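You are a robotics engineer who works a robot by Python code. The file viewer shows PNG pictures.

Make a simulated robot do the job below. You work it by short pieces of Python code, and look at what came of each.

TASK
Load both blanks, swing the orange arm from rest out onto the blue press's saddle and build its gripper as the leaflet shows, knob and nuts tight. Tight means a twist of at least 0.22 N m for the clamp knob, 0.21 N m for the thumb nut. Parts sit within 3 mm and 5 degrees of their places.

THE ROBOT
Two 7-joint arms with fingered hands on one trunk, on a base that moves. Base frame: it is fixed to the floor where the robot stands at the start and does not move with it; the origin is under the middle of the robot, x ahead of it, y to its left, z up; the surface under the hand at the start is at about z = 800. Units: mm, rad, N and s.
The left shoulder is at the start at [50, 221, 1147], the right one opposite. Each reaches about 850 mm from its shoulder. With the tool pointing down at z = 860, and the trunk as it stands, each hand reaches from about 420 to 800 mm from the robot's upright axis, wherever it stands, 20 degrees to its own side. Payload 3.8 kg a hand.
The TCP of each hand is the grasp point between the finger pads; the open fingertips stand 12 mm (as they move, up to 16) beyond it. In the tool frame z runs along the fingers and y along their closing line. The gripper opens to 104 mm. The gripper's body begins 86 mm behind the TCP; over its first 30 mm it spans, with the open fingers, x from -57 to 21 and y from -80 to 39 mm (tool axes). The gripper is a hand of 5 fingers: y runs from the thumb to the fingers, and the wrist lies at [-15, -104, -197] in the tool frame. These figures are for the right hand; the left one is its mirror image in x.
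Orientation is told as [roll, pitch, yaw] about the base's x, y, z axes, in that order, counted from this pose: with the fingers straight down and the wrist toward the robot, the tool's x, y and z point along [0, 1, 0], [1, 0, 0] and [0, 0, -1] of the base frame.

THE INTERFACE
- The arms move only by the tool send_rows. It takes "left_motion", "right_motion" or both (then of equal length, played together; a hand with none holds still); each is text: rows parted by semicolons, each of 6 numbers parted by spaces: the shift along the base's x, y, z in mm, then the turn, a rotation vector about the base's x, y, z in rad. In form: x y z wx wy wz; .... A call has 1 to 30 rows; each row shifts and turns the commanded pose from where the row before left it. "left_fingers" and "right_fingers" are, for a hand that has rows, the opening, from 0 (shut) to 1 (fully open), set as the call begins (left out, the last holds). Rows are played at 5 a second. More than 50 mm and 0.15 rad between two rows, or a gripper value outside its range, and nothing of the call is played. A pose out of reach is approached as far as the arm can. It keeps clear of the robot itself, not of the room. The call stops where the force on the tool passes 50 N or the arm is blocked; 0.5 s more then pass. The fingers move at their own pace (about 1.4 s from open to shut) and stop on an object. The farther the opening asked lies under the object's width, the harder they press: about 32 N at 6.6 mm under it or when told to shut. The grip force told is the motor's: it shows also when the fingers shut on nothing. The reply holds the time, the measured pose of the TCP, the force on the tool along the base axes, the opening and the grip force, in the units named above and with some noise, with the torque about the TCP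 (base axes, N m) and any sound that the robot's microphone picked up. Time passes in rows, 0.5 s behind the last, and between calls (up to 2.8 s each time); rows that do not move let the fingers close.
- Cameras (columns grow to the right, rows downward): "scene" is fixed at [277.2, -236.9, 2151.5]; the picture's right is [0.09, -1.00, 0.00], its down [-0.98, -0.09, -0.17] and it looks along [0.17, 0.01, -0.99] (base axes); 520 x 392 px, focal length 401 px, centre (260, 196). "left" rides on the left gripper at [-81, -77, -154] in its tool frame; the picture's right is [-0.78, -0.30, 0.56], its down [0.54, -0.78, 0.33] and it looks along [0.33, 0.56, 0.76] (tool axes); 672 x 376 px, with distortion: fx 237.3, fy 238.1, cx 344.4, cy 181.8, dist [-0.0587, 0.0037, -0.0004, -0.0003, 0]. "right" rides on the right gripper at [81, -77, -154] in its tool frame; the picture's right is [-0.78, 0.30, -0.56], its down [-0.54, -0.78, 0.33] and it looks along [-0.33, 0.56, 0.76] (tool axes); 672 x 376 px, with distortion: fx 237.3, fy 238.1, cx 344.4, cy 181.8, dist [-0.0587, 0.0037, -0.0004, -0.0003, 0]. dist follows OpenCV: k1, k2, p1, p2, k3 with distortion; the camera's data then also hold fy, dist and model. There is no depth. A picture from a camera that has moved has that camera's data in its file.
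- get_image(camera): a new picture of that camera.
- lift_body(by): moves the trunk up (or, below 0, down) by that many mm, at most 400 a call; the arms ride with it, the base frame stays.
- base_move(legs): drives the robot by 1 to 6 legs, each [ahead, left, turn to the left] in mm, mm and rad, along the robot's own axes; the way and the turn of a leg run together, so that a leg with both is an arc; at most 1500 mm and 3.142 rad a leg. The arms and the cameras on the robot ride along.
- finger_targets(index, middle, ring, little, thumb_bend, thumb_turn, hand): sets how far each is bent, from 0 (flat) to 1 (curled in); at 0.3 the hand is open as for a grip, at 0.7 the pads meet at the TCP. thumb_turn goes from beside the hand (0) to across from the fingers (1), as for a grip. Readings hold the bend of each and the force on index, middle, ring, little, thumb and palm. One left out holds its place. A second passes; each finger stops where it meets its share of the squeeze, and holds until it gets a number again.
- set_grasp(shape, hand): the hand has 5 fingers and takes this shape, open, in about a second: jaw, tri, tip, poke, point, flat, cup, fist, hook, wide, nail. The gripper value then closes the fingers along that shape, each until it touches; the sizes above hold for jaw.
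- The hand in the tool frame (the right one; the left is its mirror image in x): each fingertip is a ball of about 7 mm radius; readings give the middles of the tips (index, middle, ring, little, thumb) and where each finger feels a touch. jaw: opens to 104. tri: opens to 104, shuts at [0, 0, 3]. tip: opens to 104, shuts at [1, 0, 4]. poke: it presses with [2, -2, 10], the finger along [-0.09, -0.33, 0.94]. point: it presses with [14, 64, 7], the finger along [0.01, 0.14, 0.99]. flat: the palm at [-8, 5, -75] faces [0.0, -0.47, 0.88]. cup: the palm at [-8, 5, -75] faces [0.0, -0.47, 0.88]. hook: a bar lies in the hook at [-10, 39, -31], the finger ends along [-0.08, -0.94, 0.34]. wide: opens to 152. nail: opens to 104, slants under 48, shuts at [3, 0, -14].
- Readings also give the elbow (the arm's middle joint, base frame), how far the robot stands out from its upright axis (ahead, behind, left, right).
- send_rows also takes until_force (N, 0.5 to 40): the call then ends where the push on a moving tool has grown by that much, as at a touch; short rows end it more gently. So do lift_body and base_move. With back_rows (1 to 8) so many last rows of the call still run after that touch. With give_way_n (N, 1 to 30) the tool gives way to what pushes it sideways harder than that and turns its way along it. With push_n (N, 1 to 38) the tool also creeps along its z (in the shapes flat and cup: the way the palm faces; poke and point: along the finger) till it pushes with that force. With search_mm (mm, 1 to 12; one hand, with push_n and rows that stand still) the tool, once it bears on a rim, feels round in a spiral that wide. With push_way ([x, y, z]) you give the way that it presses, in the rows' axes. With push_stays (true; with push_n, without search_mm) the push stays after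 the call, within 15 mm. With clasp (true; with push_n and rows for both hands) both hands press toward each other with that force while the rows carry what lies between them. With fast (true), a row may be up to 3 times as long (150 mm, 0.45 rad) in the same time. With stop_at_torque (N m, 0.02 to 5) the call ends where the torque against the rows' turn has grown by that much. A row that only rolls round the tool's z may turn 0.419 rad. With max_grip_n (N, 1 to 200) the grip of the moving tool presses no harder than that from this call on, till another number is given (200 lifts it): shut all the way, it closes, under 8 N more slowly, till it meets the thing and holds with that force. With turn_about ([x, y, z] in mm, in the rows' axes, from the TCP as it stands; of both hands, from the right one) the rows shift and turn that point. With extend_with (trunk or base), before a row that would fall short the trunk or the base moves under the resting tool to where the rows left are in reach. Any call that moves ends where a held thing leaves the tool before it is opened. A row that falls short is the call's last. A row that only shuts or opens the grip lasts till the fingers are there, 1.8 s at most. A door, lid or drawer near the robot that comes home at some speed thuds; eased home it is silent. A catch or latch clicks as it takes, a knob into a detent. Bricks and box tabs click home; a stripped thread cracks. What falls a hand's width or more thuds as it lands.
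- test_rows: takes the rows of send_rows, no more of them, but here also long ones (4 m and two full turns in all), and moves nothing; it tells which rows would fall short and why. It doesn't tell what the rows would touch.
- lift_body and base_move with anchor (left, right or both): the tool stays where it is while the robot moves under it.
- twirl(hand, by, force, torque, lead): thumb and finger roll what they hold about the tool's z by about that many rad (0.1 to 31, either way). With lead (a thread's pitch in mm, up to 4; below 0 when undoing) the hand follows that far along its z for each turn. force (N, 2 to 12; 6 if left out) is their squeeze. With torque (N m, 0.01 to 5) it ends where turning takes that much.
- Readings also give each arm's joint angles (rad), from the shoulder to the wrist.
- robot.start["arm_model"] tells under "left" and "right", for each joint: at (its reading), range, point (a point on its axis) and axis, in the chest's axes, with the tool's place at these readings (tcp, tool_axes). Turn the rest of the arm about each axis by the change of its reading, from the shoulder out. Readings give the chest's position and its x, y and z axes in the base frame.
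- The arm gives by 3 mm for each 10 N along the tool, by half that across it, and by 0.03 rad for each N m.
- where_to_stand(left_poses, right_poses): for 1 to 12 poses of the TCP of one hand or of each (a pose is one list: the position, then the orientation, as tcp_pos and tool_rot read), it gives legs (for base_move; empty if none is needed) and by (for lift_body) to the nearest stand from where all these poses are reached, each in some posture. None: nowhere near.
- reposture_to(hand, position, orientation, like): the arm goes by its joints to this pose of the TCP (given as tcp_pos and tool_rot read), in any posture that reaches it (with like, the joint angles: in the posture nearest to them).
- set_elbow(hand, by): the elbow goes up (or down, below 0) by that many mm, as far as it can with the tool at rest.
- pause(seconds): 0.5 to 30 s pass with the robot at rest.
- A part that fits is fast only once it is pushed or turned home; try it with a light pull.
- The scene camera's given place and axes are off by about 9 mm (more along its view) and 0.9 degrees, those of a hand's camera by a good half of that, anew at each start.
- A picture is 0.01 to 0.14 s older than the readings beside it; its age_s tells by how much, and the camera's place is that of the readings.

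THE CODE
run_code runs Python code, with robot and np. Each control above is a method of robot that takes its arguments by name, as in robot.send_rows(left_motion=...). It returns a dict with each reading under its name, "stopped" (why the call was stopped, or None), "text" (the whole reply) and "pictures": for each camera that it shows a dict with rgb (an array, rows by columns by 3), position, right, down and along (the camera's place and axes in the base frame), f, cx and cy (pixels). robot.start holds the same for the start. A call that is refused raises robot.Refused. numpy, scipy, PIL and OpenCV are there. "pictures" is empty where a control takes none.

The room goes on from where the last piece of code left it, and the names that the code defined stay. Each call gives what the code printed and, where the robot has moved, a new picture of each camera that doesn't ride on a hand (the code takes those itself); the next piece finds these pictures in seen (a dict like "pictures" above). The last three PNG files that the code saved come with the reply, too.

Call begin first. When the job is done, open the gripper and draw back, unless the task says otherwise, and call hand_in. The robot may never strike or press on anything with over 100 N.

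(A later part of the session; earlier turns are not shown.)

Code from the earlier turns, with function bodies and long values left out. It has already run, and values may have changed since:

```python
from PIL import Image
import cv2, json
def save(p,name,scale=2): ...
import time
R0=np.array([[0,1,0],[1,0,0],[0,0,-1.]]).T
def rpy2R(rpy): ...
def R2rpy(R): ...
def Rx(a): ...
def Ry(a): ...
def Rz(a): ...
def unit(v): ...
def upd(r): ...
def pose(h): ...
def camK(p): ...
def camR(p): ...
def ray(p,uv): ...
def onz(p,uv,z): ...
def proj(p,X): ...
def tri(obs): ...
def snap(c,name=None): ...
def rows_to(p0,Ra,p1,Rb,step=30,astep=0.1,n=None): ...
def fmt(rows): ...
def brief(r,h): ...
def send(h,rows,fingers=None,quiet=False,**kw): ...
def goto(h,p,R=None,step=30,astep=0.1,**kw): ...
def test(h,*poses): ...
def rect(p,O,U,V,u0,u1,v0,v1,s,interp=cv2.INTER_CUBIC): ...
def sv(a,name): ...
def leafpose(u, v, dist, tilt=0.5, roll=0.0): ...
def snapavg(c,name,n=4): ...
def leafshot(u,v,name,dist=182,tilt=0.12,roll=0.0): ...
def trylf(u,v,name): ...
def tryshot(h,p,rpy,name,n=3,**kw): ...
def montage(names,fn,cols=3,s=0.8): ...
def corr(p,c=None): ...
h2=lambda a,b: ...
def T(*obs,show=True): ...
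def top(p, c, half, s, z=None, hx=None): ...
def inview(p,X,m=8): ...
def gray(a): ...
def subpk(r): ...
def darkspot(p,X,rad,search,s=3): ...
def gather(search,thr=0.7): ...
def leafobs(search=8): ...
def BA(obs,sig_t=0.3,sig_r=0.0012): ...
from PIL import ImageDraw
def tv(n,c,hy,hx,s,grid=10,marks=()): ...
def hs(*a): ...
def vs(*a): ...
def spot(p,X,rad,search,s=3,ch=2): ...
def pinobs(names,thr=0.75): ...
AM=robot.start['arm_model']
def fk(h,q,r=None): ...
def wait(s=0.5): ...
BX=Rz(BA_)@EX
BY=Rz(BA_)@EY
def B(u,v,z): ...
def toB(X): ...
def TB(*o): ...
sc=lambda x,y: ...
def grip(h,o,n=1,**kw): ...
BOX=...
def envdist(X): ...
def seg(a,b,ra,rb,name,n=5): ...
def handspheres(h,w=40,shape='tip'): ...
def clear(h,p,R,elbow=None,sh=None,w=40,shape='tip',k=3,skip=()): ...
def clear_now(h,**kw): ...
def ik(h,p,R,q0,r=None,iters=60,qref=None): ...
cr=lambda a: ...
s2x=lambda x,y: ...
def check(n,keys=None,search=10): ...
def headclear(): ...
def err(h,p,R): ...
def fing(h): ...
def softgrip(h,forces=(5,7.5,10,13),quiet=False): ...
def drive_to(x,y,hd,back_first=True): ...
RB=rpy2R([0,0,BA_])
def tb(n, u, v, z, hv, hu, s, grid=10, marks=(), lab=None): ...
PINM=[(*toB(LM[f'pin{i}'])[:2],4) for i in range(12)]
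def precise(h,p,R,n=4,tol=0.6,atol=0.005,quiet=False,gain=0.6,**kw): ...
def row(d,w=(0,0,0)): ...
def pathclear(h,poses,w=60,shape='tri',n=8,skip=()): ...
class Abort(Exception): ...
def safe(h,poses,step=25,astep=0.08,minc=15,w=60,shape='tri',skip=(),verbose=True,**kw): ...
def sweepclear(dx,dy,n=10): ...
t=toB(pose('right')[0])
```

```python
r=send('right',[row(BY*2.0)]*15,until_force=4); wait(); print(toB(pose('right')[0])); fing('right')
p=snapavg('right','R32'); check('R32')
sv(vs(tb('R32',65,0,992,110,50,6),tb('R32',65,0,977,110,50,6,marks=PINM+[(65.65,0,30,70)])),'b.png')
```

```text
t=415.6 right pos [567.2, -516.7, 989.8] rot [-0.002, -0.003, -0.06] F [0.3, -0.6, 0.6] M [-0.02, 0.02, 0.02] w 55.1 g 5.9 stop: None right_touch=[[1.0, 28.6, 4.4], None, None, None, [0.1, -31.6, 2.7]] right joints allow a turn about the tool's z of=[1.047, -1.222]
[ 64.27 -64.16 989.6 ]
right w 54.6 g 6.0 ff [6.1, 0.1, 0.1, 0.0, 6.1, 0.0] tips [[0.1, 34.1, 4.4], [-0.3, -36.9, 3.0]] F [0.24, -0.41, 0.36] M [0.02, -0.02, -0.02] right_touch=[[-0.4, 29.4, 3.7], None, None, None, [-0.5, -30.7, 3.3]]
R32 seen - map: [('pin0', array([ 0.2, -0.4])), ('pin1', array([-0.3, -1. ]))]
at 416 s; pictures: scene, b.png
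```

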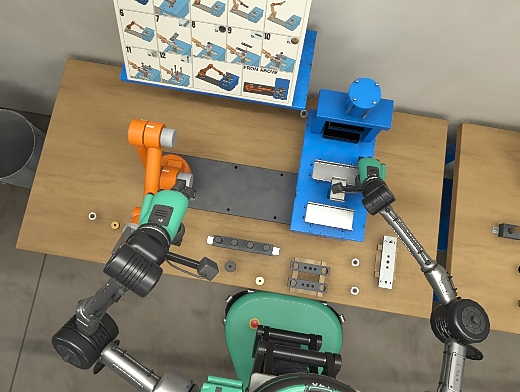

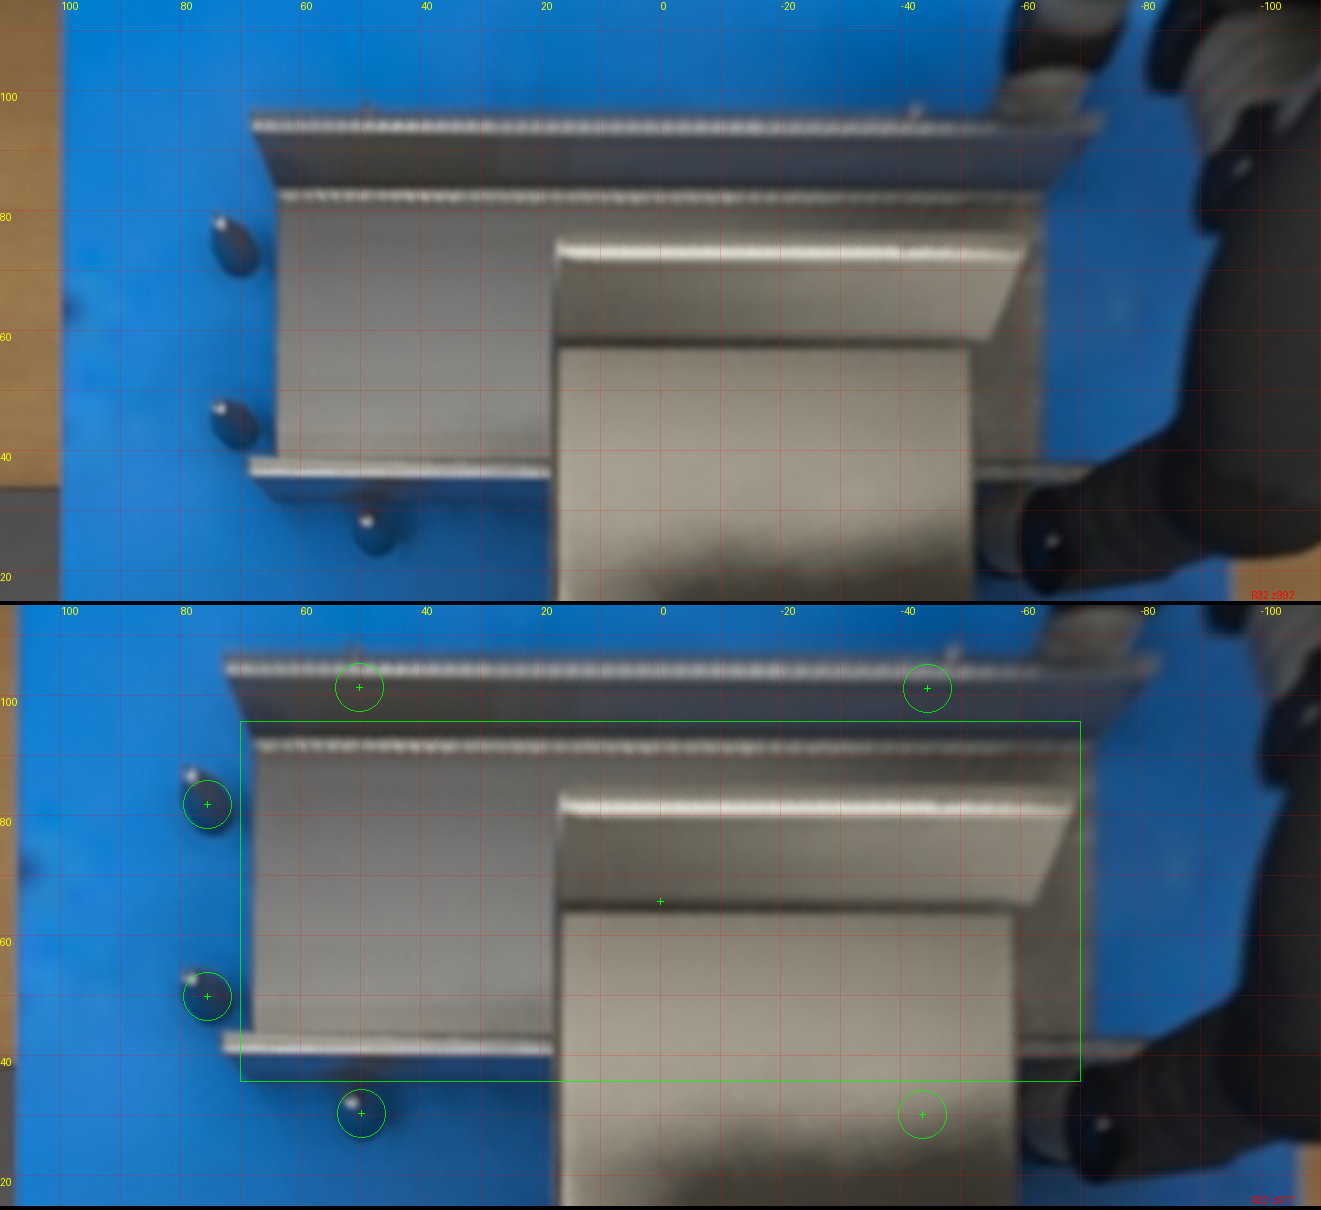

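```python
r=send('right',[row(BY*1.0)]*2,until_force=4); wait()
grip('right',0.67,n=2); wait()
p=snapavg('right','R33'); check('R33'); a=tb('R33',65,0,977,110,50,6,marks=PINM+[(65.65,0,30,70)])
goto('right',B(65,-78,1020),RB,step=5,until_force=4,quiet=True)
safe('right',[(B(50,-110,1100),RB),(B(20,-80,1160),RB)],step=15,shape='tip'); wait()
p=snapavg('right','R34'); check('R34')
sv(hs(a,tb('R34',0,0,977,110,125,3,marks=PINM+[(65.65,0,30,70),(-65.65,0,30,70)])),'b.png'); save(p,'a.png')
```

```text
t=417.4 right pos [567.0, -516.3, 989.3] rot [-0.001, -0.005, -0.062] F [0.5, -0.9, 0.0] M [0.0, -0.04, 0.02] w 54.6 g 5.8 stop: None right_touch=[[-0.3, 29.4, 3.8], None, None, None, [0.1, -30.1, 2.4]] right joints allow a turn about the tool's z of=[1.047, -1.222]
R33 seen - map: [('pin1', array([ 0.3, -1.8])), ('pin6', array([ 0.3, -1.2]))]
right [ 550.1 -562.2 1098.1] elbow [183.5, -765.6, 1259.4] [(60, 'frame', 'finger'), (85, 'cyl', 'finger')]
right [ 522.5 -529.8 1159.9] elbow [185.2, -762.7, 1281.3] [(91, 'cyl', 'finger'), (98, 'frame', 'finger')]
R34 seen - map: [('b3', array([-0.1, -1. ])), ('pin0', array([-0.1, -2. ])), ('pin1', array([-0.7, -2.6])), ('pin6', array([-0.6, -1.7])), ('pin7', array([-0.7, -1.3])), ('pin8', array([-1.5, -0.3]))]
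at 426 s; pictures: scene, b.png, a.png
```

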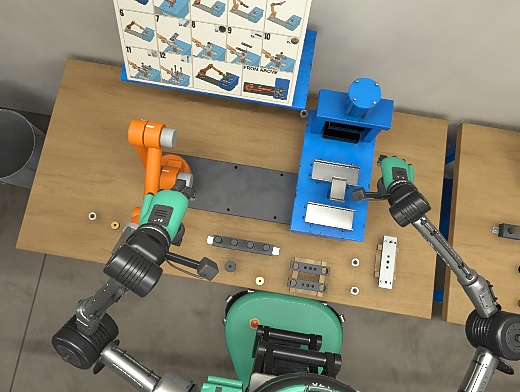

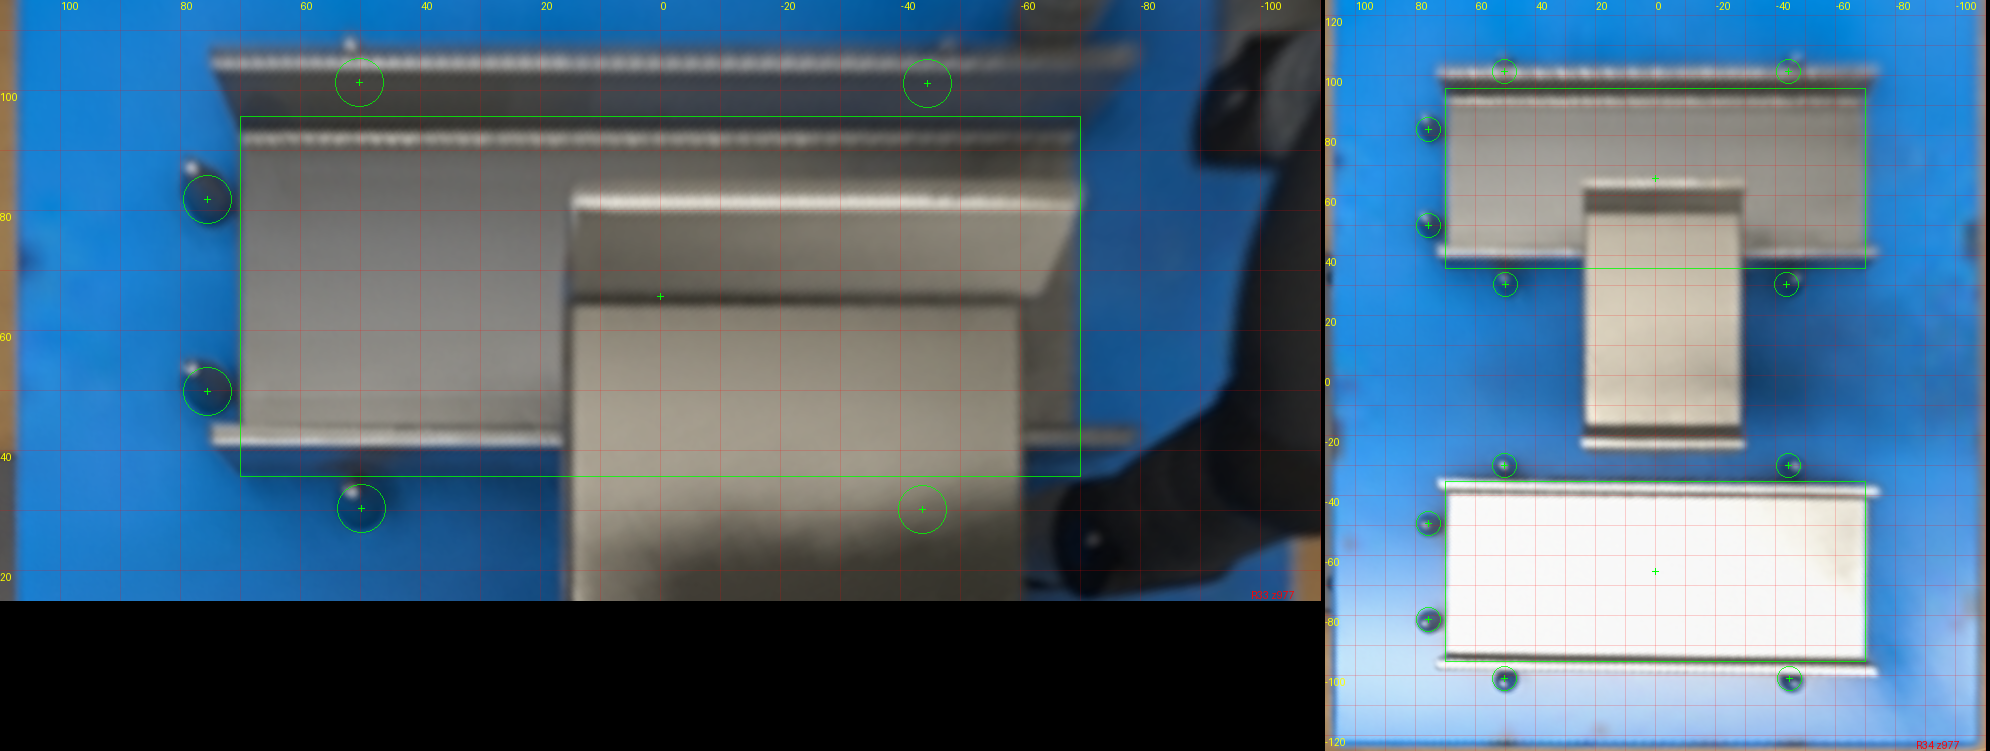

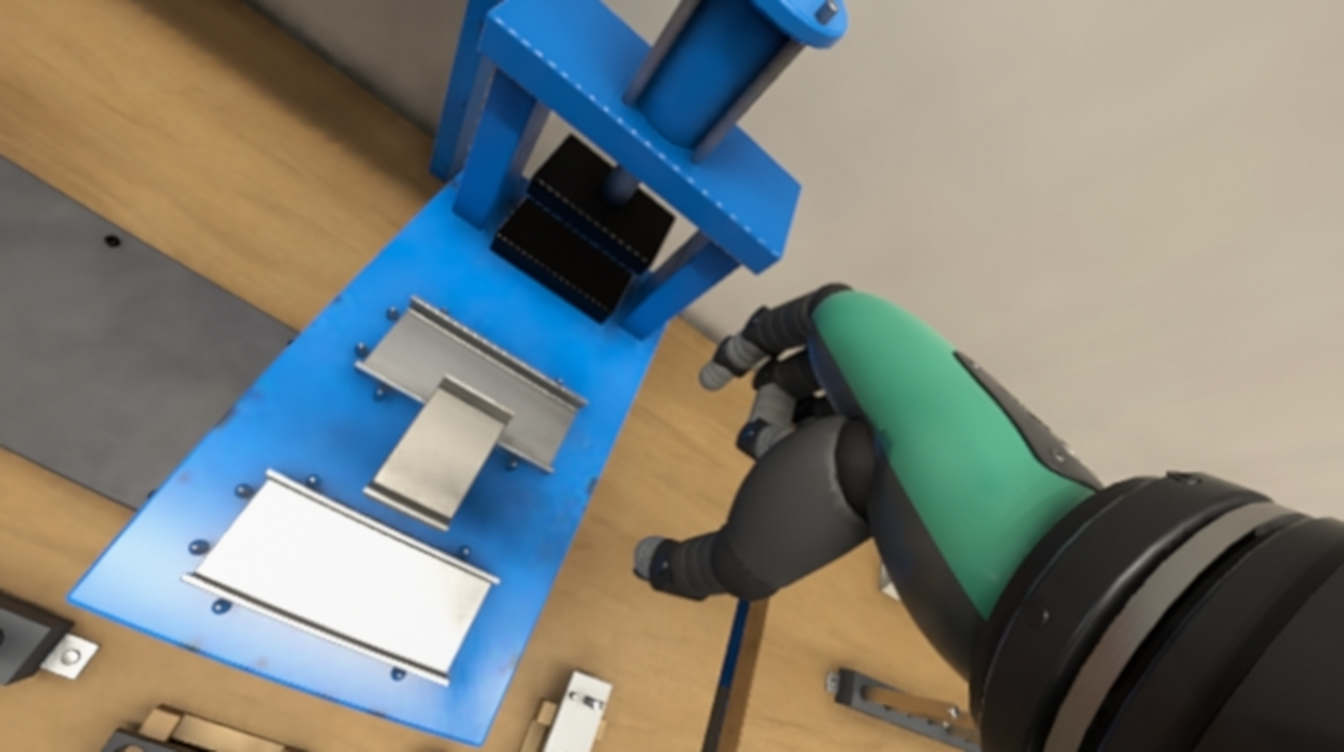

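```python
CHZ=np.array([1084,1106,1158.7,1220,1307]); CHX=np.array([35.8,27,8.1,-8.6,-24]); CHP=np.array([0.227,0.2,0.134,0.073,0.018])
def fake(x,y,hd,z):
    Rh=Rz(hd); return {'chest position':np.array([x,y,0])+Rh@np.array([np.interp(z,CHZ,CHX),0,z]),'chest axes':(Rh@Ry(np.interp(z,CHZ,CHP))).T}
def swivel_ik(h,p,R,r,nsw=24):
    # all postures: sample seeds, keep the distinct ones
    lim=np.array(AM[h]['range']); out=[]
    rng=np.random.default_rng(0)
    for i in range(nsw):
        q0=lim[:,0]+(lim[:,1]-lim[:,0])*(0.15+0.7*rng.random(7))
        q,pts,ok=ik(h,p,R,q0,r,iters=30)
        if ok: out.append((q,pts))
    return out
bushB=np.array([820,-356,816.])
res=[];t0=time.time()
for h,yaws in (('left',(-1.9,-1.6,-1.3)),('right',(1.2,1.6,-1.5))):
  for yaw in yaws:
    for tilt in (0.3,0.55,0.8):
      sgn=-1 if yaw>0 else 1
      R_=Rz(yaw)@Rx(sgn*tilt)@R0
      c=clear(h,bushB+[0,0,3],R_,w=40,k=2,skip=('table',))
      print(h,yaw,tilt,R_[:,2],c,toB(bushB+R_@np.array([15 if h=='left' else -15,-104,-197])))
```

```text
left -1.9 0.3 [ 0.28 -0.1  -0.96] [(-15, 'leg1', 'wrist'), (6, 'bed', 'palm')] [ 292.5   223.38 1008.63]
left -1.9 0.55 [ 0.49 -0.17 -0.85] [(-11, 'bed', 'palm'), (17, 'leg1', 'thumb')] [247.87 235.68 991.79]
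left -1.9 0.8 [ 0.68 -0.23 -0.7 ] [(-14, 'bed', 'knuckle'), (24, 'leg1', 'thumb')] [208.65 246.5  964.01]
left -1.6 0.3 [ 0.3  -0.01 -0.96] [(5, 'bed', 'palm'), (5, 'leg1', 'palm')] [ 260.08  214.05 1008.63]
left -1.6 0.55 [ 0.52 -0.02 -0.85] [(-14, 'bed', 'palm'), (28, 'frame', 'wrist')] [213.81 212.61 991.79]
left -1.6 0.8 [ 0.72 -0.02 -0.7 ] [(-29, 'bed', 'palm'), (34, 'frame', 'palm')] [173.14 211.36 964.01]
left -1.3 0.3 [ 0.28  0.08 -0.96] [(-2, 'bed', 'palm'), (18, 'frame', 'wrist')] [ 231.87  195.55 1008.63]
left -1.3 0.55 [ 0.5   0.14 -0.85] [(-21, 'bed', 'palm'), (7, 'frame', 'wrist')] [188.08 180.51 991.79]
left -1.3 0.8 [ 0.69  0.19 -0.7 ] [(-37, 'bed', 'palm'), (10, 'frame', 'wrist')] [149.6  167.29 964.01]
right 1.2 0.3 [ 0.28 -0.11 -0.96] [(-58, 'frame', 'wrist'), (-55, 'bed', 'cam')] [ 233.58   25.85 1008.63]
right 1.2 0.55 [ 0.49 -0.19 -0.85] [(-71, 'frame', 'wrist'), (-63, 'bed', 'wrist')] [189.5   40.   991.79]
right 1.2 0.8 [ 0.67 -0.26 -0.7 ] [(-74, 'bed', 'wrist'), (-31, 'frame', 'wrist')] [150.76  52.44 964.01]
right 1.6 0.3 [ 0.3   0.01 -0.96] [(-57, 'bed', 'cam'), (-19, 'frame', 'wrist')] [ 272.72    3.95 1008.63]
right 1.6 0.55 [ 0.52  0.02 -0.85] [(-91, 'bed', 'cam'), (-65, 'frame', 'wrist')] [226.61  -0.18 991.79]
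right 1.6 0.8 [ 0.72  0.02 -0.7 ] [(-103, 'bed', 'cam'), (-43, 'frame', 'wrist')] [186.09  -3.81 964.01]
right -1.5 0.3 [ 0.29  0.02 -0.96] [(-29, 'leg1', 'cam'), (-23, 'bed', 'palm')] [221.66 205.09 999.77]
right -1.5 0.55 [ 0.52  0.04 -0.85] [(-38, 'bed', 'palm'), (14, 'leg1', 'cam')] [178.82 199.45 976.11]
right -1.5 0.8 [ 0.72  0.05 -0.7 ] [(-42, 'bed', 'knuckle'), (38, 'leg1', 'thumb')] [143.11 194.75 942.49]
at 426 s; pictures: none, as the robot has not moved
```

```python
safe('right',[(B(-100,-200,1230),RB),(B(-200,-230,1260),RB)],shape='tip')
print(sweepclear(0,-150))
drive_to(-60,-550,-0.06)
upd(robot.set_grasp(shape='tip',hand='left')); grip('left',0.45)
R_=rpy2R([0,-0.3,-0.5])
safe('left',[(B(-60,215,1250),R_),(B(20,210,1080),R_)],shape='tip'); wait()
p=snapavg('left','L30'); save(p,'a.png'); check('L30')
R_=rpy2R([0,-0.5,-0.2])
safe('left',[(B(80,230,960),R_)],shape='tip'); wait()
p=snapavg('left','L31'); save(p,'b.png'); check('L31')
```

```text
right [ 395.1 -641.7 1228.3] elbow [74.8, -875.8, 1304.5] [(245, 'saddle', 'finger'), (255, 'cyl', 'finger')]
right [ 293.6 -666.5 1262.1] elbow [0.9, -903.6, 1325.7] [(316, 'saddle', 'finger'), (337, 'post', 'finger')]
{'left': (106, 'o_pl', 'elbow'), 'right': (309, 'saddle', 'finger')}
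base [-55.9, -550.2, -0.06] stop None
left [ 460.1 -232.5 1251.5] elbow [31.9, -46.0, 1307.6] [(172, 'o_pl', 'fore'), (178, 'shelf', 'knuckle')]
left [ 539.4 -240.6 1077.5] elbow [87.4, -76.3, 1232.1] [(108, 'shelf', 'finger'), (120, 'o_pl', 'fore')]
L30 seen - map: [('b3', array([-2.5, -1.3])), ('b5', array([-2. , -1.3])), ('b6', array([-1.9, -1. ]))]
left [ 598.6 -223.   961.1] elbow [100.2, -117.4, 1156.2] [(82, 'bed', 'cam'), (125, 'rack', 'wrist')]
L31 seen - map: [('b3', array([-1.9, -1.8])), ('b5', array([-1.5, -1.4]))]
at 442 s; pictures: scene, a.png, b.png
```

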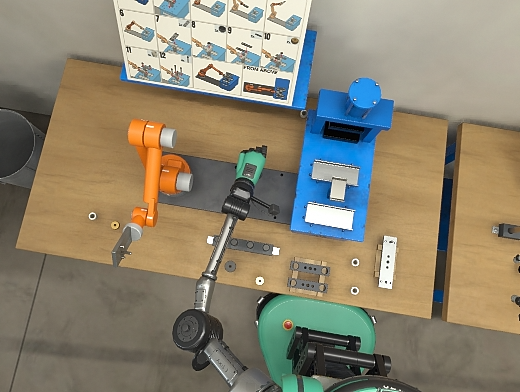

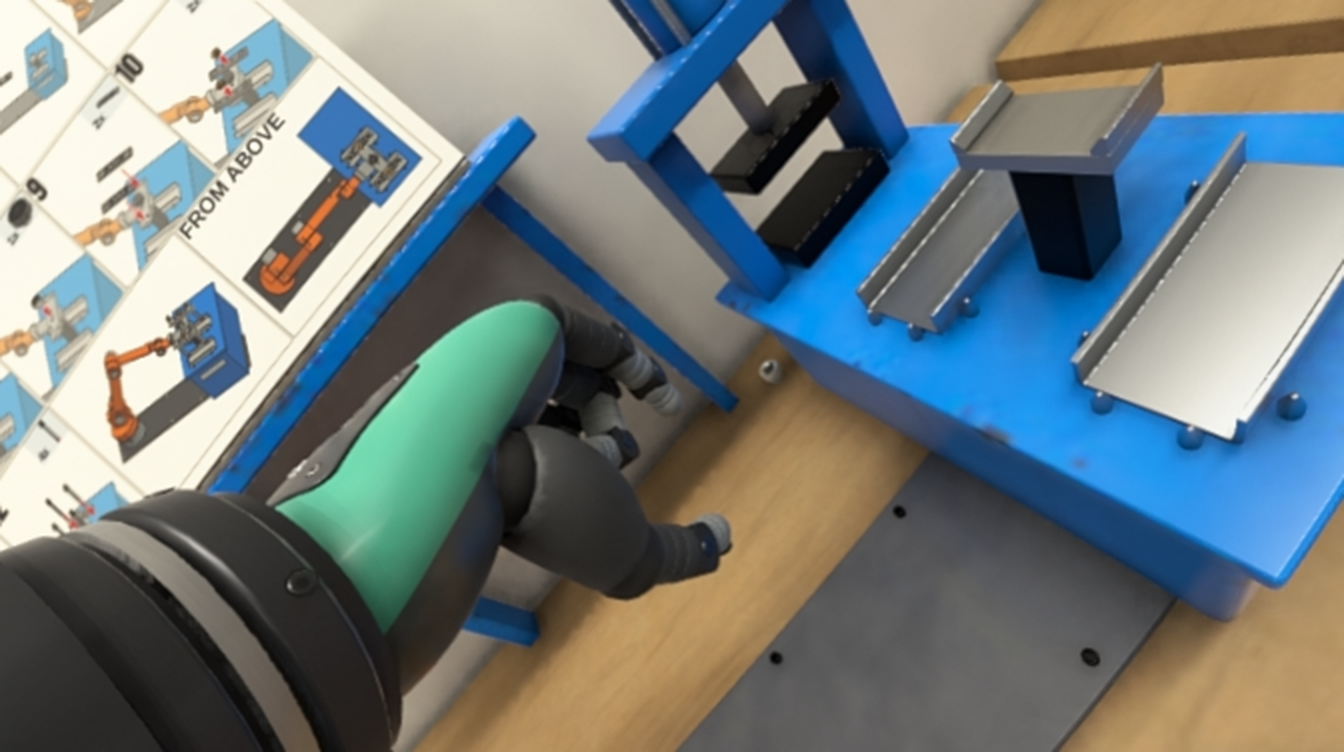

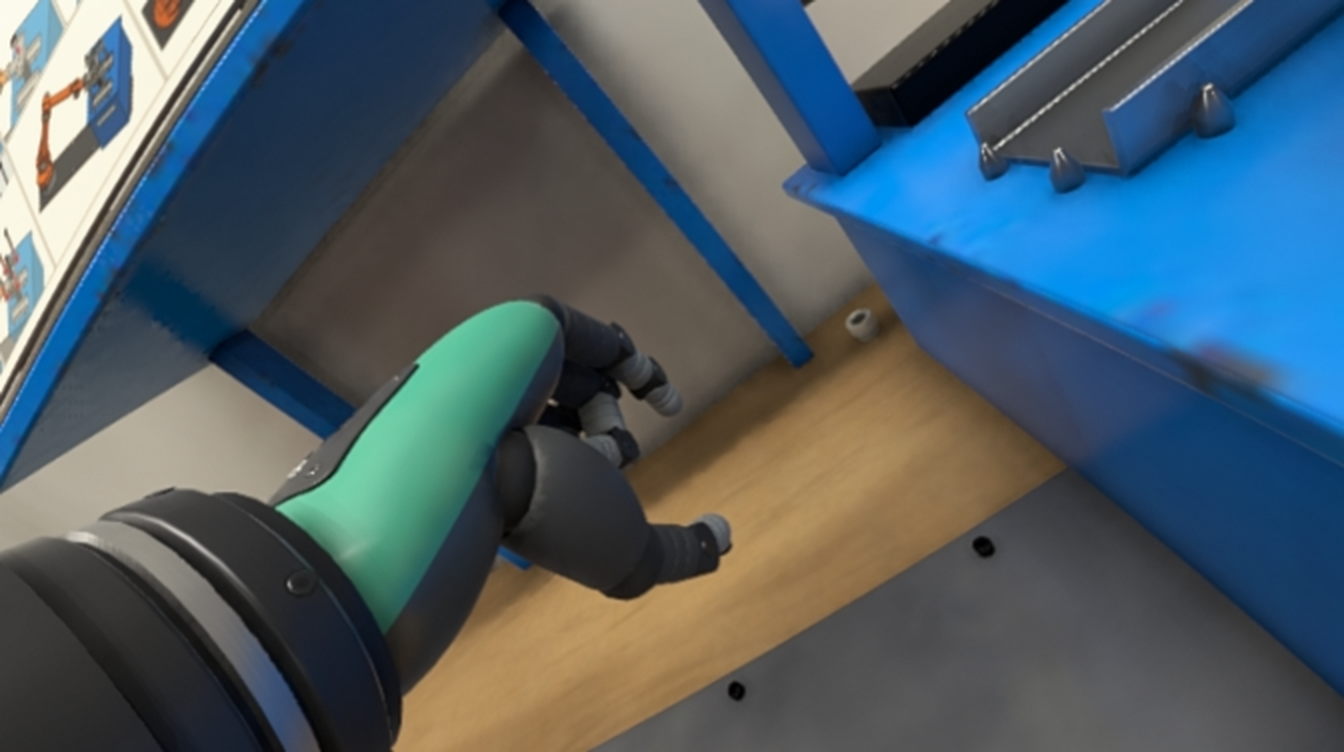

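```python
def OZ(n,uv,z): return toB(onz(corr(n),h2(*uv),z))
print('body corner',OZ('L31',(925,352),800),OZ('L30',(820,384),800),OZ('L1',(1159,355),800),OZ('L2',(1261,132),800))
print('body side',OZ('L31',(1068,466),806),OZ('L30',(1228,621),800))
print('bed corner',OZ('L30',(716,295),974),OZ('L1',(1139,273),974)); TB(('L31',(782,183)),('L30',(716,295)),('L1',(1139,273)))
print('leg',OZ('L31',(795,368),800),OZ('L31',(815,355),800),OZ('L1',(1036,346),800),OZ('L1',(1053,338),800),OZ('L2',(1128,137),800),OZ('L2',(1143,128),800),OZ('L2',(1105,122),800))
print('wall',OZ('L31',(700,415),800),OZ('L31',(870,282),800),OZ('L2',(700,365),800))
Xb=TB(('L31',(859,319)),('L30',(769,367)),('L2',(1204,104)),('L1',(1106,323)))
print('shelf underside'); TB(('L31',(497,12)),('L30',(480,200)))
sv(hs(*[tb(n,300,130,824,70,70,4) for n in ('L31','L30','L1')]),'a.png')
```

```text
body corner [238.23  92.18 800.  ] [242.66  91.26 800.  ] [250.54  85.76 800.  ] [248.32  88.47 800.  ]
body side [ 89.87  93.07 806.  ] [-113.78   88.61  800.  ]
bed corner [254.72 105.76 974.  ] [256.78 107.4  974.  ]
   [ 769.81 -358.02  973.09] bench [257.18 106.42 973.09] 0.6
leg [334.43 184.98 800.  ] [331.5 161.5 800. ] [335.96 182.05 800.  ] [334.93 159.74 800.  ] [334.95 181.04 800.  ] [334.82 161.96 800.  ] [372.99 183.56 800.  ]
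wall [374.62 303.06 800.  ] [380.37  70.47 800.  ] [385.1  852.92 800.  ]
   [ 822.51 -358.83  816.27] bench [309.84 108.78 816.27] 0.7
shelf underside
   [ 816.15 -284.91 1172.87] bench [ 299.05  182.18 1172.87] 0.1
at 442 s; pictures: a.png
```

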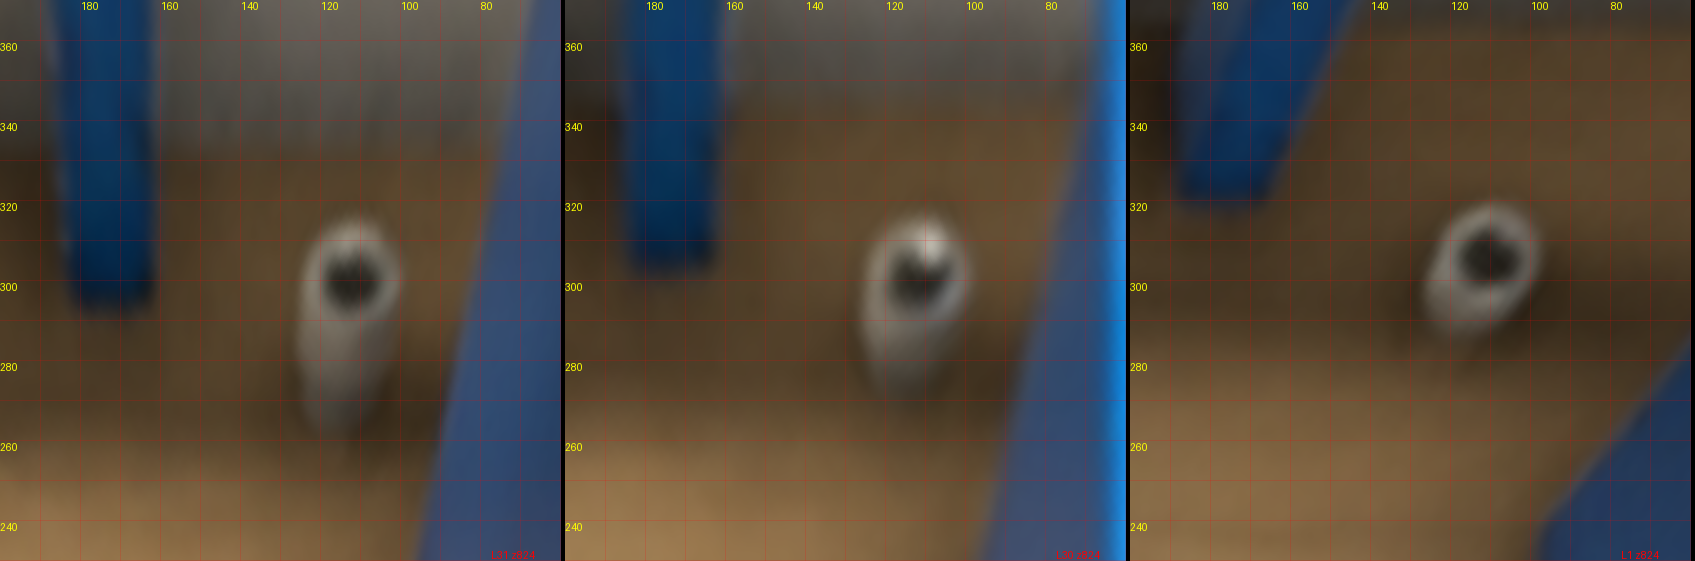

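```python
BOX['bed']=([-125,-108,963],[257,108,974]); BOX['body']=([-115,-93,800],[246,93,965])
BOX['leg1']=([333,160,800],[373,185,1190]); BOX['leg2']=([333,560,800],[373,590,1190]); BOX['shelf']=([157,135,1170],[380,613,1260])
BOX['frame']=([168,-98,1120],[242,98,1155]); BOX['colL']=([182,62,974],[230,95,1120]); BOX['colR']=([182,-95,974],[230,-62,1120]); BOX['die']=([175,-55,974],[240,55,1070])
BOX['blankA']=([-96,-70,974],[-35,70,992]); BOX['blankB']=([35,-70,974],[96,70,992])
bushB=B(306,111,819)
res=[]
for h in('left','right'):
  for yaw in np.arange(-2.4,0.5,0.15):
    for tilt in np.arange(-0.9,0.91,0.15):
      for lean in (-0.3,-0.15,0,0.15):
        R_=Rz(yaw)@Rx(tilt)@Ry(lean)@R0
        c=clear(h,bushB,R_,w=40,k=3,skip=('plate',))
        c=[x for x in c if not (x[1]=='table' and x[2] in('finger','thumb'))]
        res.append((c[0][0],h,round(yaw,2),round(tilt,2),lean,c[:2],toB(bushB+R_@np.array([15 if h=='left' else -15,-104,-197]))))
for h in('left','right'):
  for lean in (-0.3,-0.15,0):
    for x in sorted([x for x in res if x[1]==h and x[4]==lean],key=lambda x:-x[0])[:5]: print(x)
```

```text
(16, 'left', np.float64(-1.65), np.float64(0.45), -0.3, [(16, 'leg1', 'palm'), (17, 'body', 'finger')], array([254.03, 269.59, 967.32]))
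(14, 'left', np.float64(-1.2), np.float64(0.3), -0.3, [(14, 'body', 'palm'), (18, 'leg1', 'palm')], array([210.92, 240.72, 973.87]))
(13, 'left', np.float64(-1.35), np.float64(0.3), -0.3, [(13, 'leg1', 'palm'), (17, 'body', 'palm')], array([231.38, 253.47, 973.87]))
(12, 'left', np.float64(-1.95), np.float64(0.6), -0.3, [(12, 'leg1', 'thumb'), (13, 'body', 'finger')], array([282.76, 284.63, 957.43]))
(12, 'left', np.float64(-1.8), np.float64(0.6), -0.3, [(12, 'body', 'finger'), (20, 'leg1', 'thumb')], array([257.08, 279.21, 957.43]))
(14, 'left', np.float64(-1.35), np.float64(0.3), -0.15, [(14, 'body', 'palm'), (17, 'leg1', 'palm')], array([232.21, 227.38, 994.67]))
(12, 'left', np.float64(-1.8), np.float64(0.45), -0.15, [(12, 'body', 'palm'), (15, 'leg1', 'palm')], array([264.72, 252.23, 986.93]))
(11, 'left', np.float64(-1.5), np.float64(0.3), -0.15, [(11, 'leg1', 'palm'), (15, 'body', 'palm')], array([250.43, 237.1 , 994.67]))
(11, 'left', np.float64(-1.2), np.float64(0.3), -0.15, [(11, 'body', 'palm'), (16, 'bed', 'palm')], array([215.64, 215.04, 994.67]))
(9, 'left', np.float64(-2.1), np.float64(0.6), -0.15, [(9, 'body', 'finger'), (10, 'leg1', 'thumb')], array([286.56, 269.14, 975.41]))
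(11, 'left', np.float64(-1.5), np.float64(0.3), 0, [(11, 'bed', 'palm'), (11, 'body', 'palm')], array([ 248.91,  208.38, 1011.63]))
(9, 'left', np.float64(-1.65), np.float64(0.3), 0, [(9, 'leg1', 'palm'), (12, 'body', 'palm')], array([ 264.11,  215.82, 1011.63]))
(6, 'left', np.float64(-1.35), np.float64(0.3), 0, [(6, 'bed', 'wrist'), (9, 'body', 'palm')], array([ 235.  ,  198.76, 1011.63]))
(5, 'left', np.float64(-2.25), np.float64(0.6), 0, [(5, 'body', 'finger'), (9, 'leg1', 'thumb')], array([285.84, 253.06, 990.06]))
(5, 'left', np.float64(-1.95), np.float64(0.45), 0, [(5, 'body', 'palm'), (14, 'leg1', 'palm')], array([ 270.09,  232.39, 1002.91]))
(15, 'right', np.float64(-0.9), np.float64(-0.15), -0.3, [(15, 'body', 'palm'), (18, 'leg1', 'palm')], array([207.29, 234.13, 976.94]))
(14, 'right', np.float64(-0.45), np.float64(-0.3), -0.3, [(14, 'body', 'palm'), (14, 'leg1', 'palm')], array([172.49, 200.68, 973.87]))
(13, 'right', np.float64(-1.05), np.float64(-0.15), -0.3, [(13, 'leg1', 'palm'), (17, 'body', 'palm')], array([226.8 , 247.5 , 976.94]))
(12, 'right', np.float64(-0.15), np.float64(-0.45), -0.3, [(12, 'leg1', 'finger'), (15, 'bed', 'palm')], array([154.  , 179.91, 967.32]))
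(10, 'right', np.float64(-0.75), np.float64(-0.15), -0.3, [(10, 'body', 'palm'), (18, 'bed', 'palm')], array([190.  , 218.  , 976.94]))
(11, 'right', np.float64(-1.05), np.float64(-0.15), -0.15, [(11, 'leg1', 'palm'), (16, 'bed', 'palm')], array([243.41, 228.14, 998.48]))
(11, 'right', np.float64(-0.9), np.float64(-0.15), -0.15, [(11, 'bed', 'palm'), (14, 'leg1', 'palm')], array([226.61, 217.47, 998.48]))
(8, 'right', np.float64(-0.45), np.float64(-0.3), -0.15, [(8, 'leg1', 'palm'), (9, 'bed', 'palm')], array([198.34, 197.02, 994.67]))
(7, 'right', np.float64(-0.6), np.float64(-0.3), -0.15, [(7, 'leg1', 'palm'), (14, 'bed', 'palm')], array([212.41, 212.14, 994.67]))
(6, 'right', np.float64(-2.1), np.float64(0.75), -0.15, [(6, 'body', 'finger'), (9, 'leg1', 'cam')], array([247.03, 289.18, 939.93]))
(5, 'right', np.float64(-1.05), np.float64(-0.15), 0, [(5, 'wall', 'cam'), (6, 'leg1', 'palm')], array([ 261.14,  205.96, 1016.03]))
(5, 'right', np.float64(-0.9), np.float64(-0.15), 0, [(5, 'bed', 'palm'), (10, 'leg1', 'palm')], array([ 247.45,  198.19, 1016.03]))
(4, 'right', np.float64(-0.45), np.float64(-0.3), 0, [(4, 'leg1', 'palm'), (5, 'bed', 'palm')], array([ 226.49,  191.12, 1011.63]))
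(3, 'right', np.float64(-2.4), np.float64(0.9), 0, [(3, 'body', 'finger'), (6, 'leg1', 'thumb')], array([260.75, 299.54, 929.71]))
(2, 'right', np.float64(-1.2), np.float64(0.0), 0, [(2, 'bed', 'palm'), (5, 'body', 'palm')], array([ 248.93,  199.23, 1016.  ]))
at 442 s; pictures: none, as the robot has not moved
```

```python
safe('left',[(B(-40,210,1080),rpy2R([0,-0.2,-0.3])),(B(-120,150,1200),RB)],shape='tip'); grip('left',0.36)
Rl=Rx(1.0)@rpy2R([0,0,1.2])
pr=B(-120,-90,1290)
print(clear('right',pr,Rl)); upd(robot.set_grasp(shape='fist',hand='right'))
safe('right',[(pr,Rl)],shape='tip'); wait()
def overlay(n,h,w=37,shape='tip',crop=None,s=3):
    p=corr(n); C,rad,nm=handspheres(h,w,shape); t,R=pose(h); X=t+C@R.T
    im=cv2.resize(p['rgb'],None,fx=s,fy=s,interpolation=cv2.INTER_CUBIC)
    for x,r_ in zip(X,rad):
        d=unit(x-p['position']); a=unit(np.cross(d,[0.3,0.2,1])); b=np.cross(d,a)
        uv=proj(p,np.array([x+r_*(a*np.cos(k)+b*np.sin(k)) for k in np.linspace(0,6.283,24)]))
        cv2.polylines(im,[((uv+0.5)*s).astype(np.int32)],True,(255,0,0),1)
    return im
p=snapavg('right','RH1'); sv(overlay('RH1','left',s=2.5),'a.png')
```

```text
left [ 480.5 -235.6 1079.7] elbow [44.7, -53.6, 1256.8] [(139, 'o_pl', 'fore'), (152, 'shelf', 'finger')]
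left [ 394.7 -293.  1199.4] elbow [75.5, -64.1, 1268.8] [(150, 'o_pl', 'elbow'), (195, 'saddle', 'finger')]
[(237, 'cyl', 'knuckle'), (241, 'saddle', 'thumb'), (264, 'post', 'thumb')]
right [ 380.3 -529.  1289.2] elbow [129.3, -956.4, 1181.4] [(237, 'cyl', 'knuckle'), (237, 'saddle', 'thumb')]
at 454 s; pictures: scene, a.png
```

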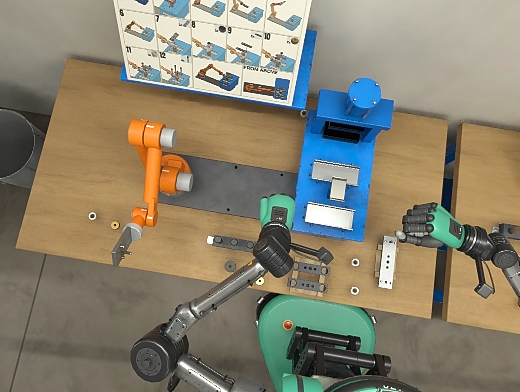

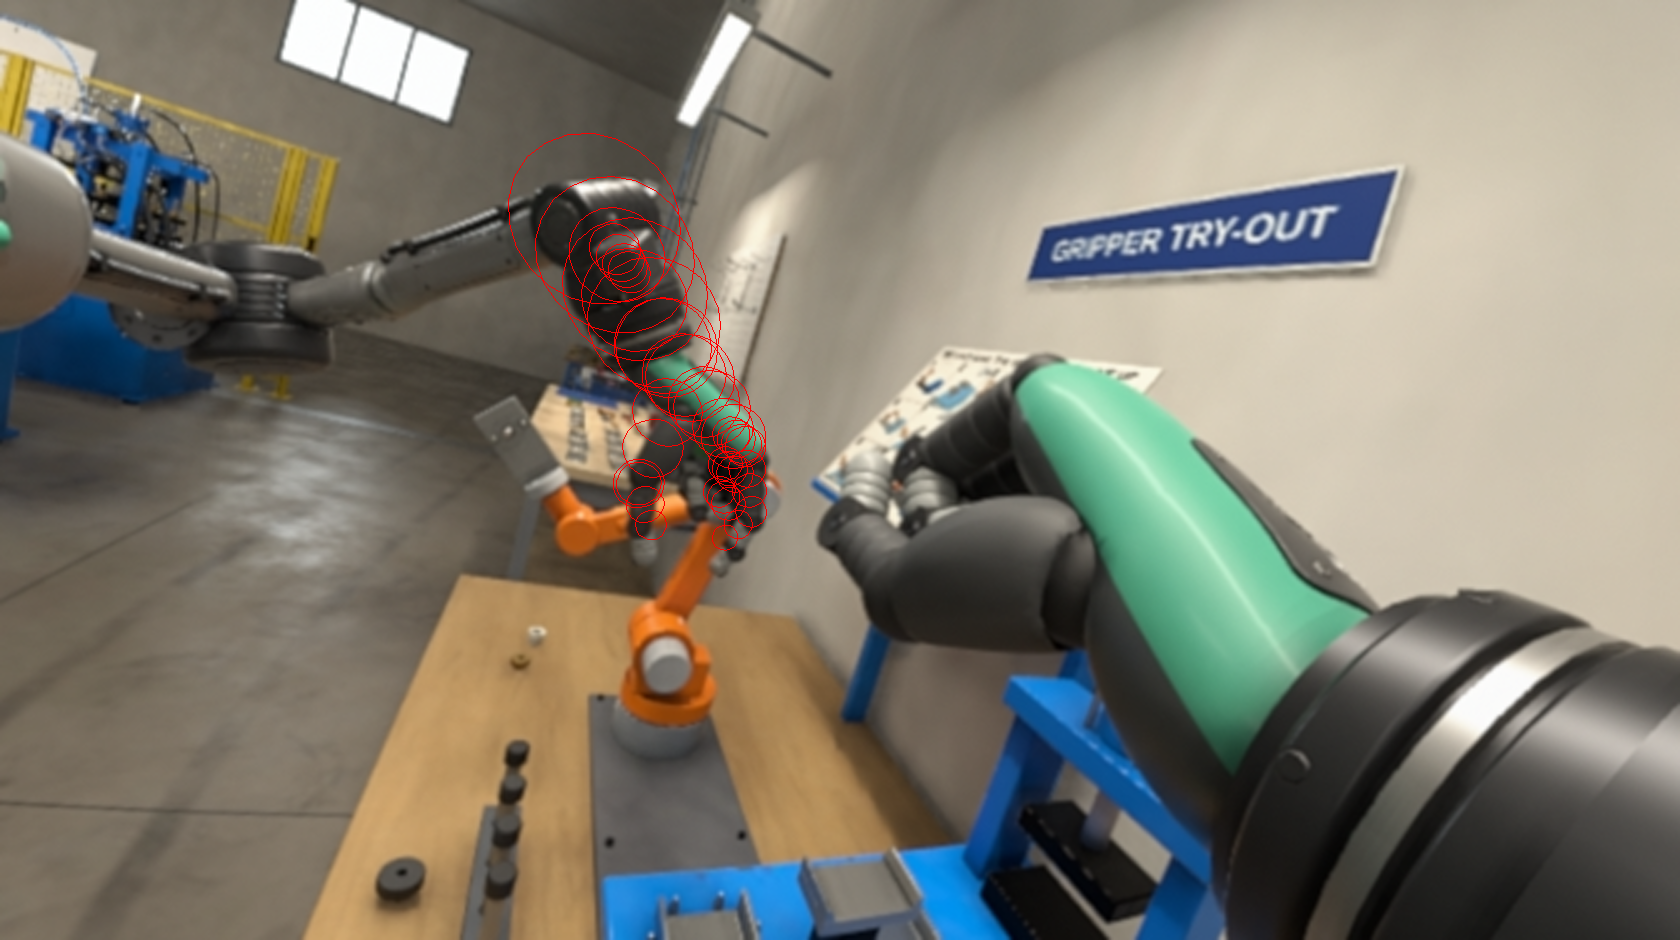

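```python
def toolview(n,h,ax,off=0,s=3.5):
    t,R=pose(h); U=R[:,1] if ax=='y' else R[:,0]; N=R[:,0] if ax=='y' else R[:,1]
    a=rect(corr(n),t+N*off,U,-R[:,2],-150,110,-20,260,s); im=Image.fromarray(a); d=ImageDraw.Draw(im,'RGBA'); W,H=im.size
    for u in range(-140,110,20): d.line([((u+150)*s,0),((u+150)*s,H)],fill=(255,0,0,70)); d.text(((u+150)*s+1,0),str(u),fill=(255,255,0,255))
    for v in range(0,260,20): d.line([(0,(260-v)*s),(W,(260-v)*s)],fill=(255,0,0,70)); d.text((0,(260-v)*s),str(-v),fill=(255,255,0,255))
    return np.array(im)
safe('right',[(B(-40,-20,1200),Rl)],shape='tip'); wait()
p=snapavg('right','RH2'); a=toolview('RH2','left','y'); print('cam in tool',pose('left')[1].T@(corr(p)['position']-pose('left')[0]))
safe('left',[(B(-120,150,1200),rpy2R([0,0,-1.6]))],shape='tip'); wait()
p=snapavg('right','RH3'); b=toolview('RH3','left','x'); print('cam in tool',pose('left')[1].T@(corr(p)['position']-pose('left')[0]))
sv(hs(a,b),'a.png')
```

```text
right [ 465.  -467.4 1199.9] elbow [167.6, -861.7, 1152.6] [(109, 'saddle', 'thumb'), (130, 'post', 'thumb')]
cam in tool [-334.45  -16.28  -49.29]
left [ 399.8 -292.5 1200.7] elbow [138.3, -105.5, 1236.8] [(130, 'o_pl', 'elbow'), (186, 'saddle', 'finger')]
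cam in tool [-31.12 334.64 -49.59]
at 461 s; pictures: scene, a.png
```

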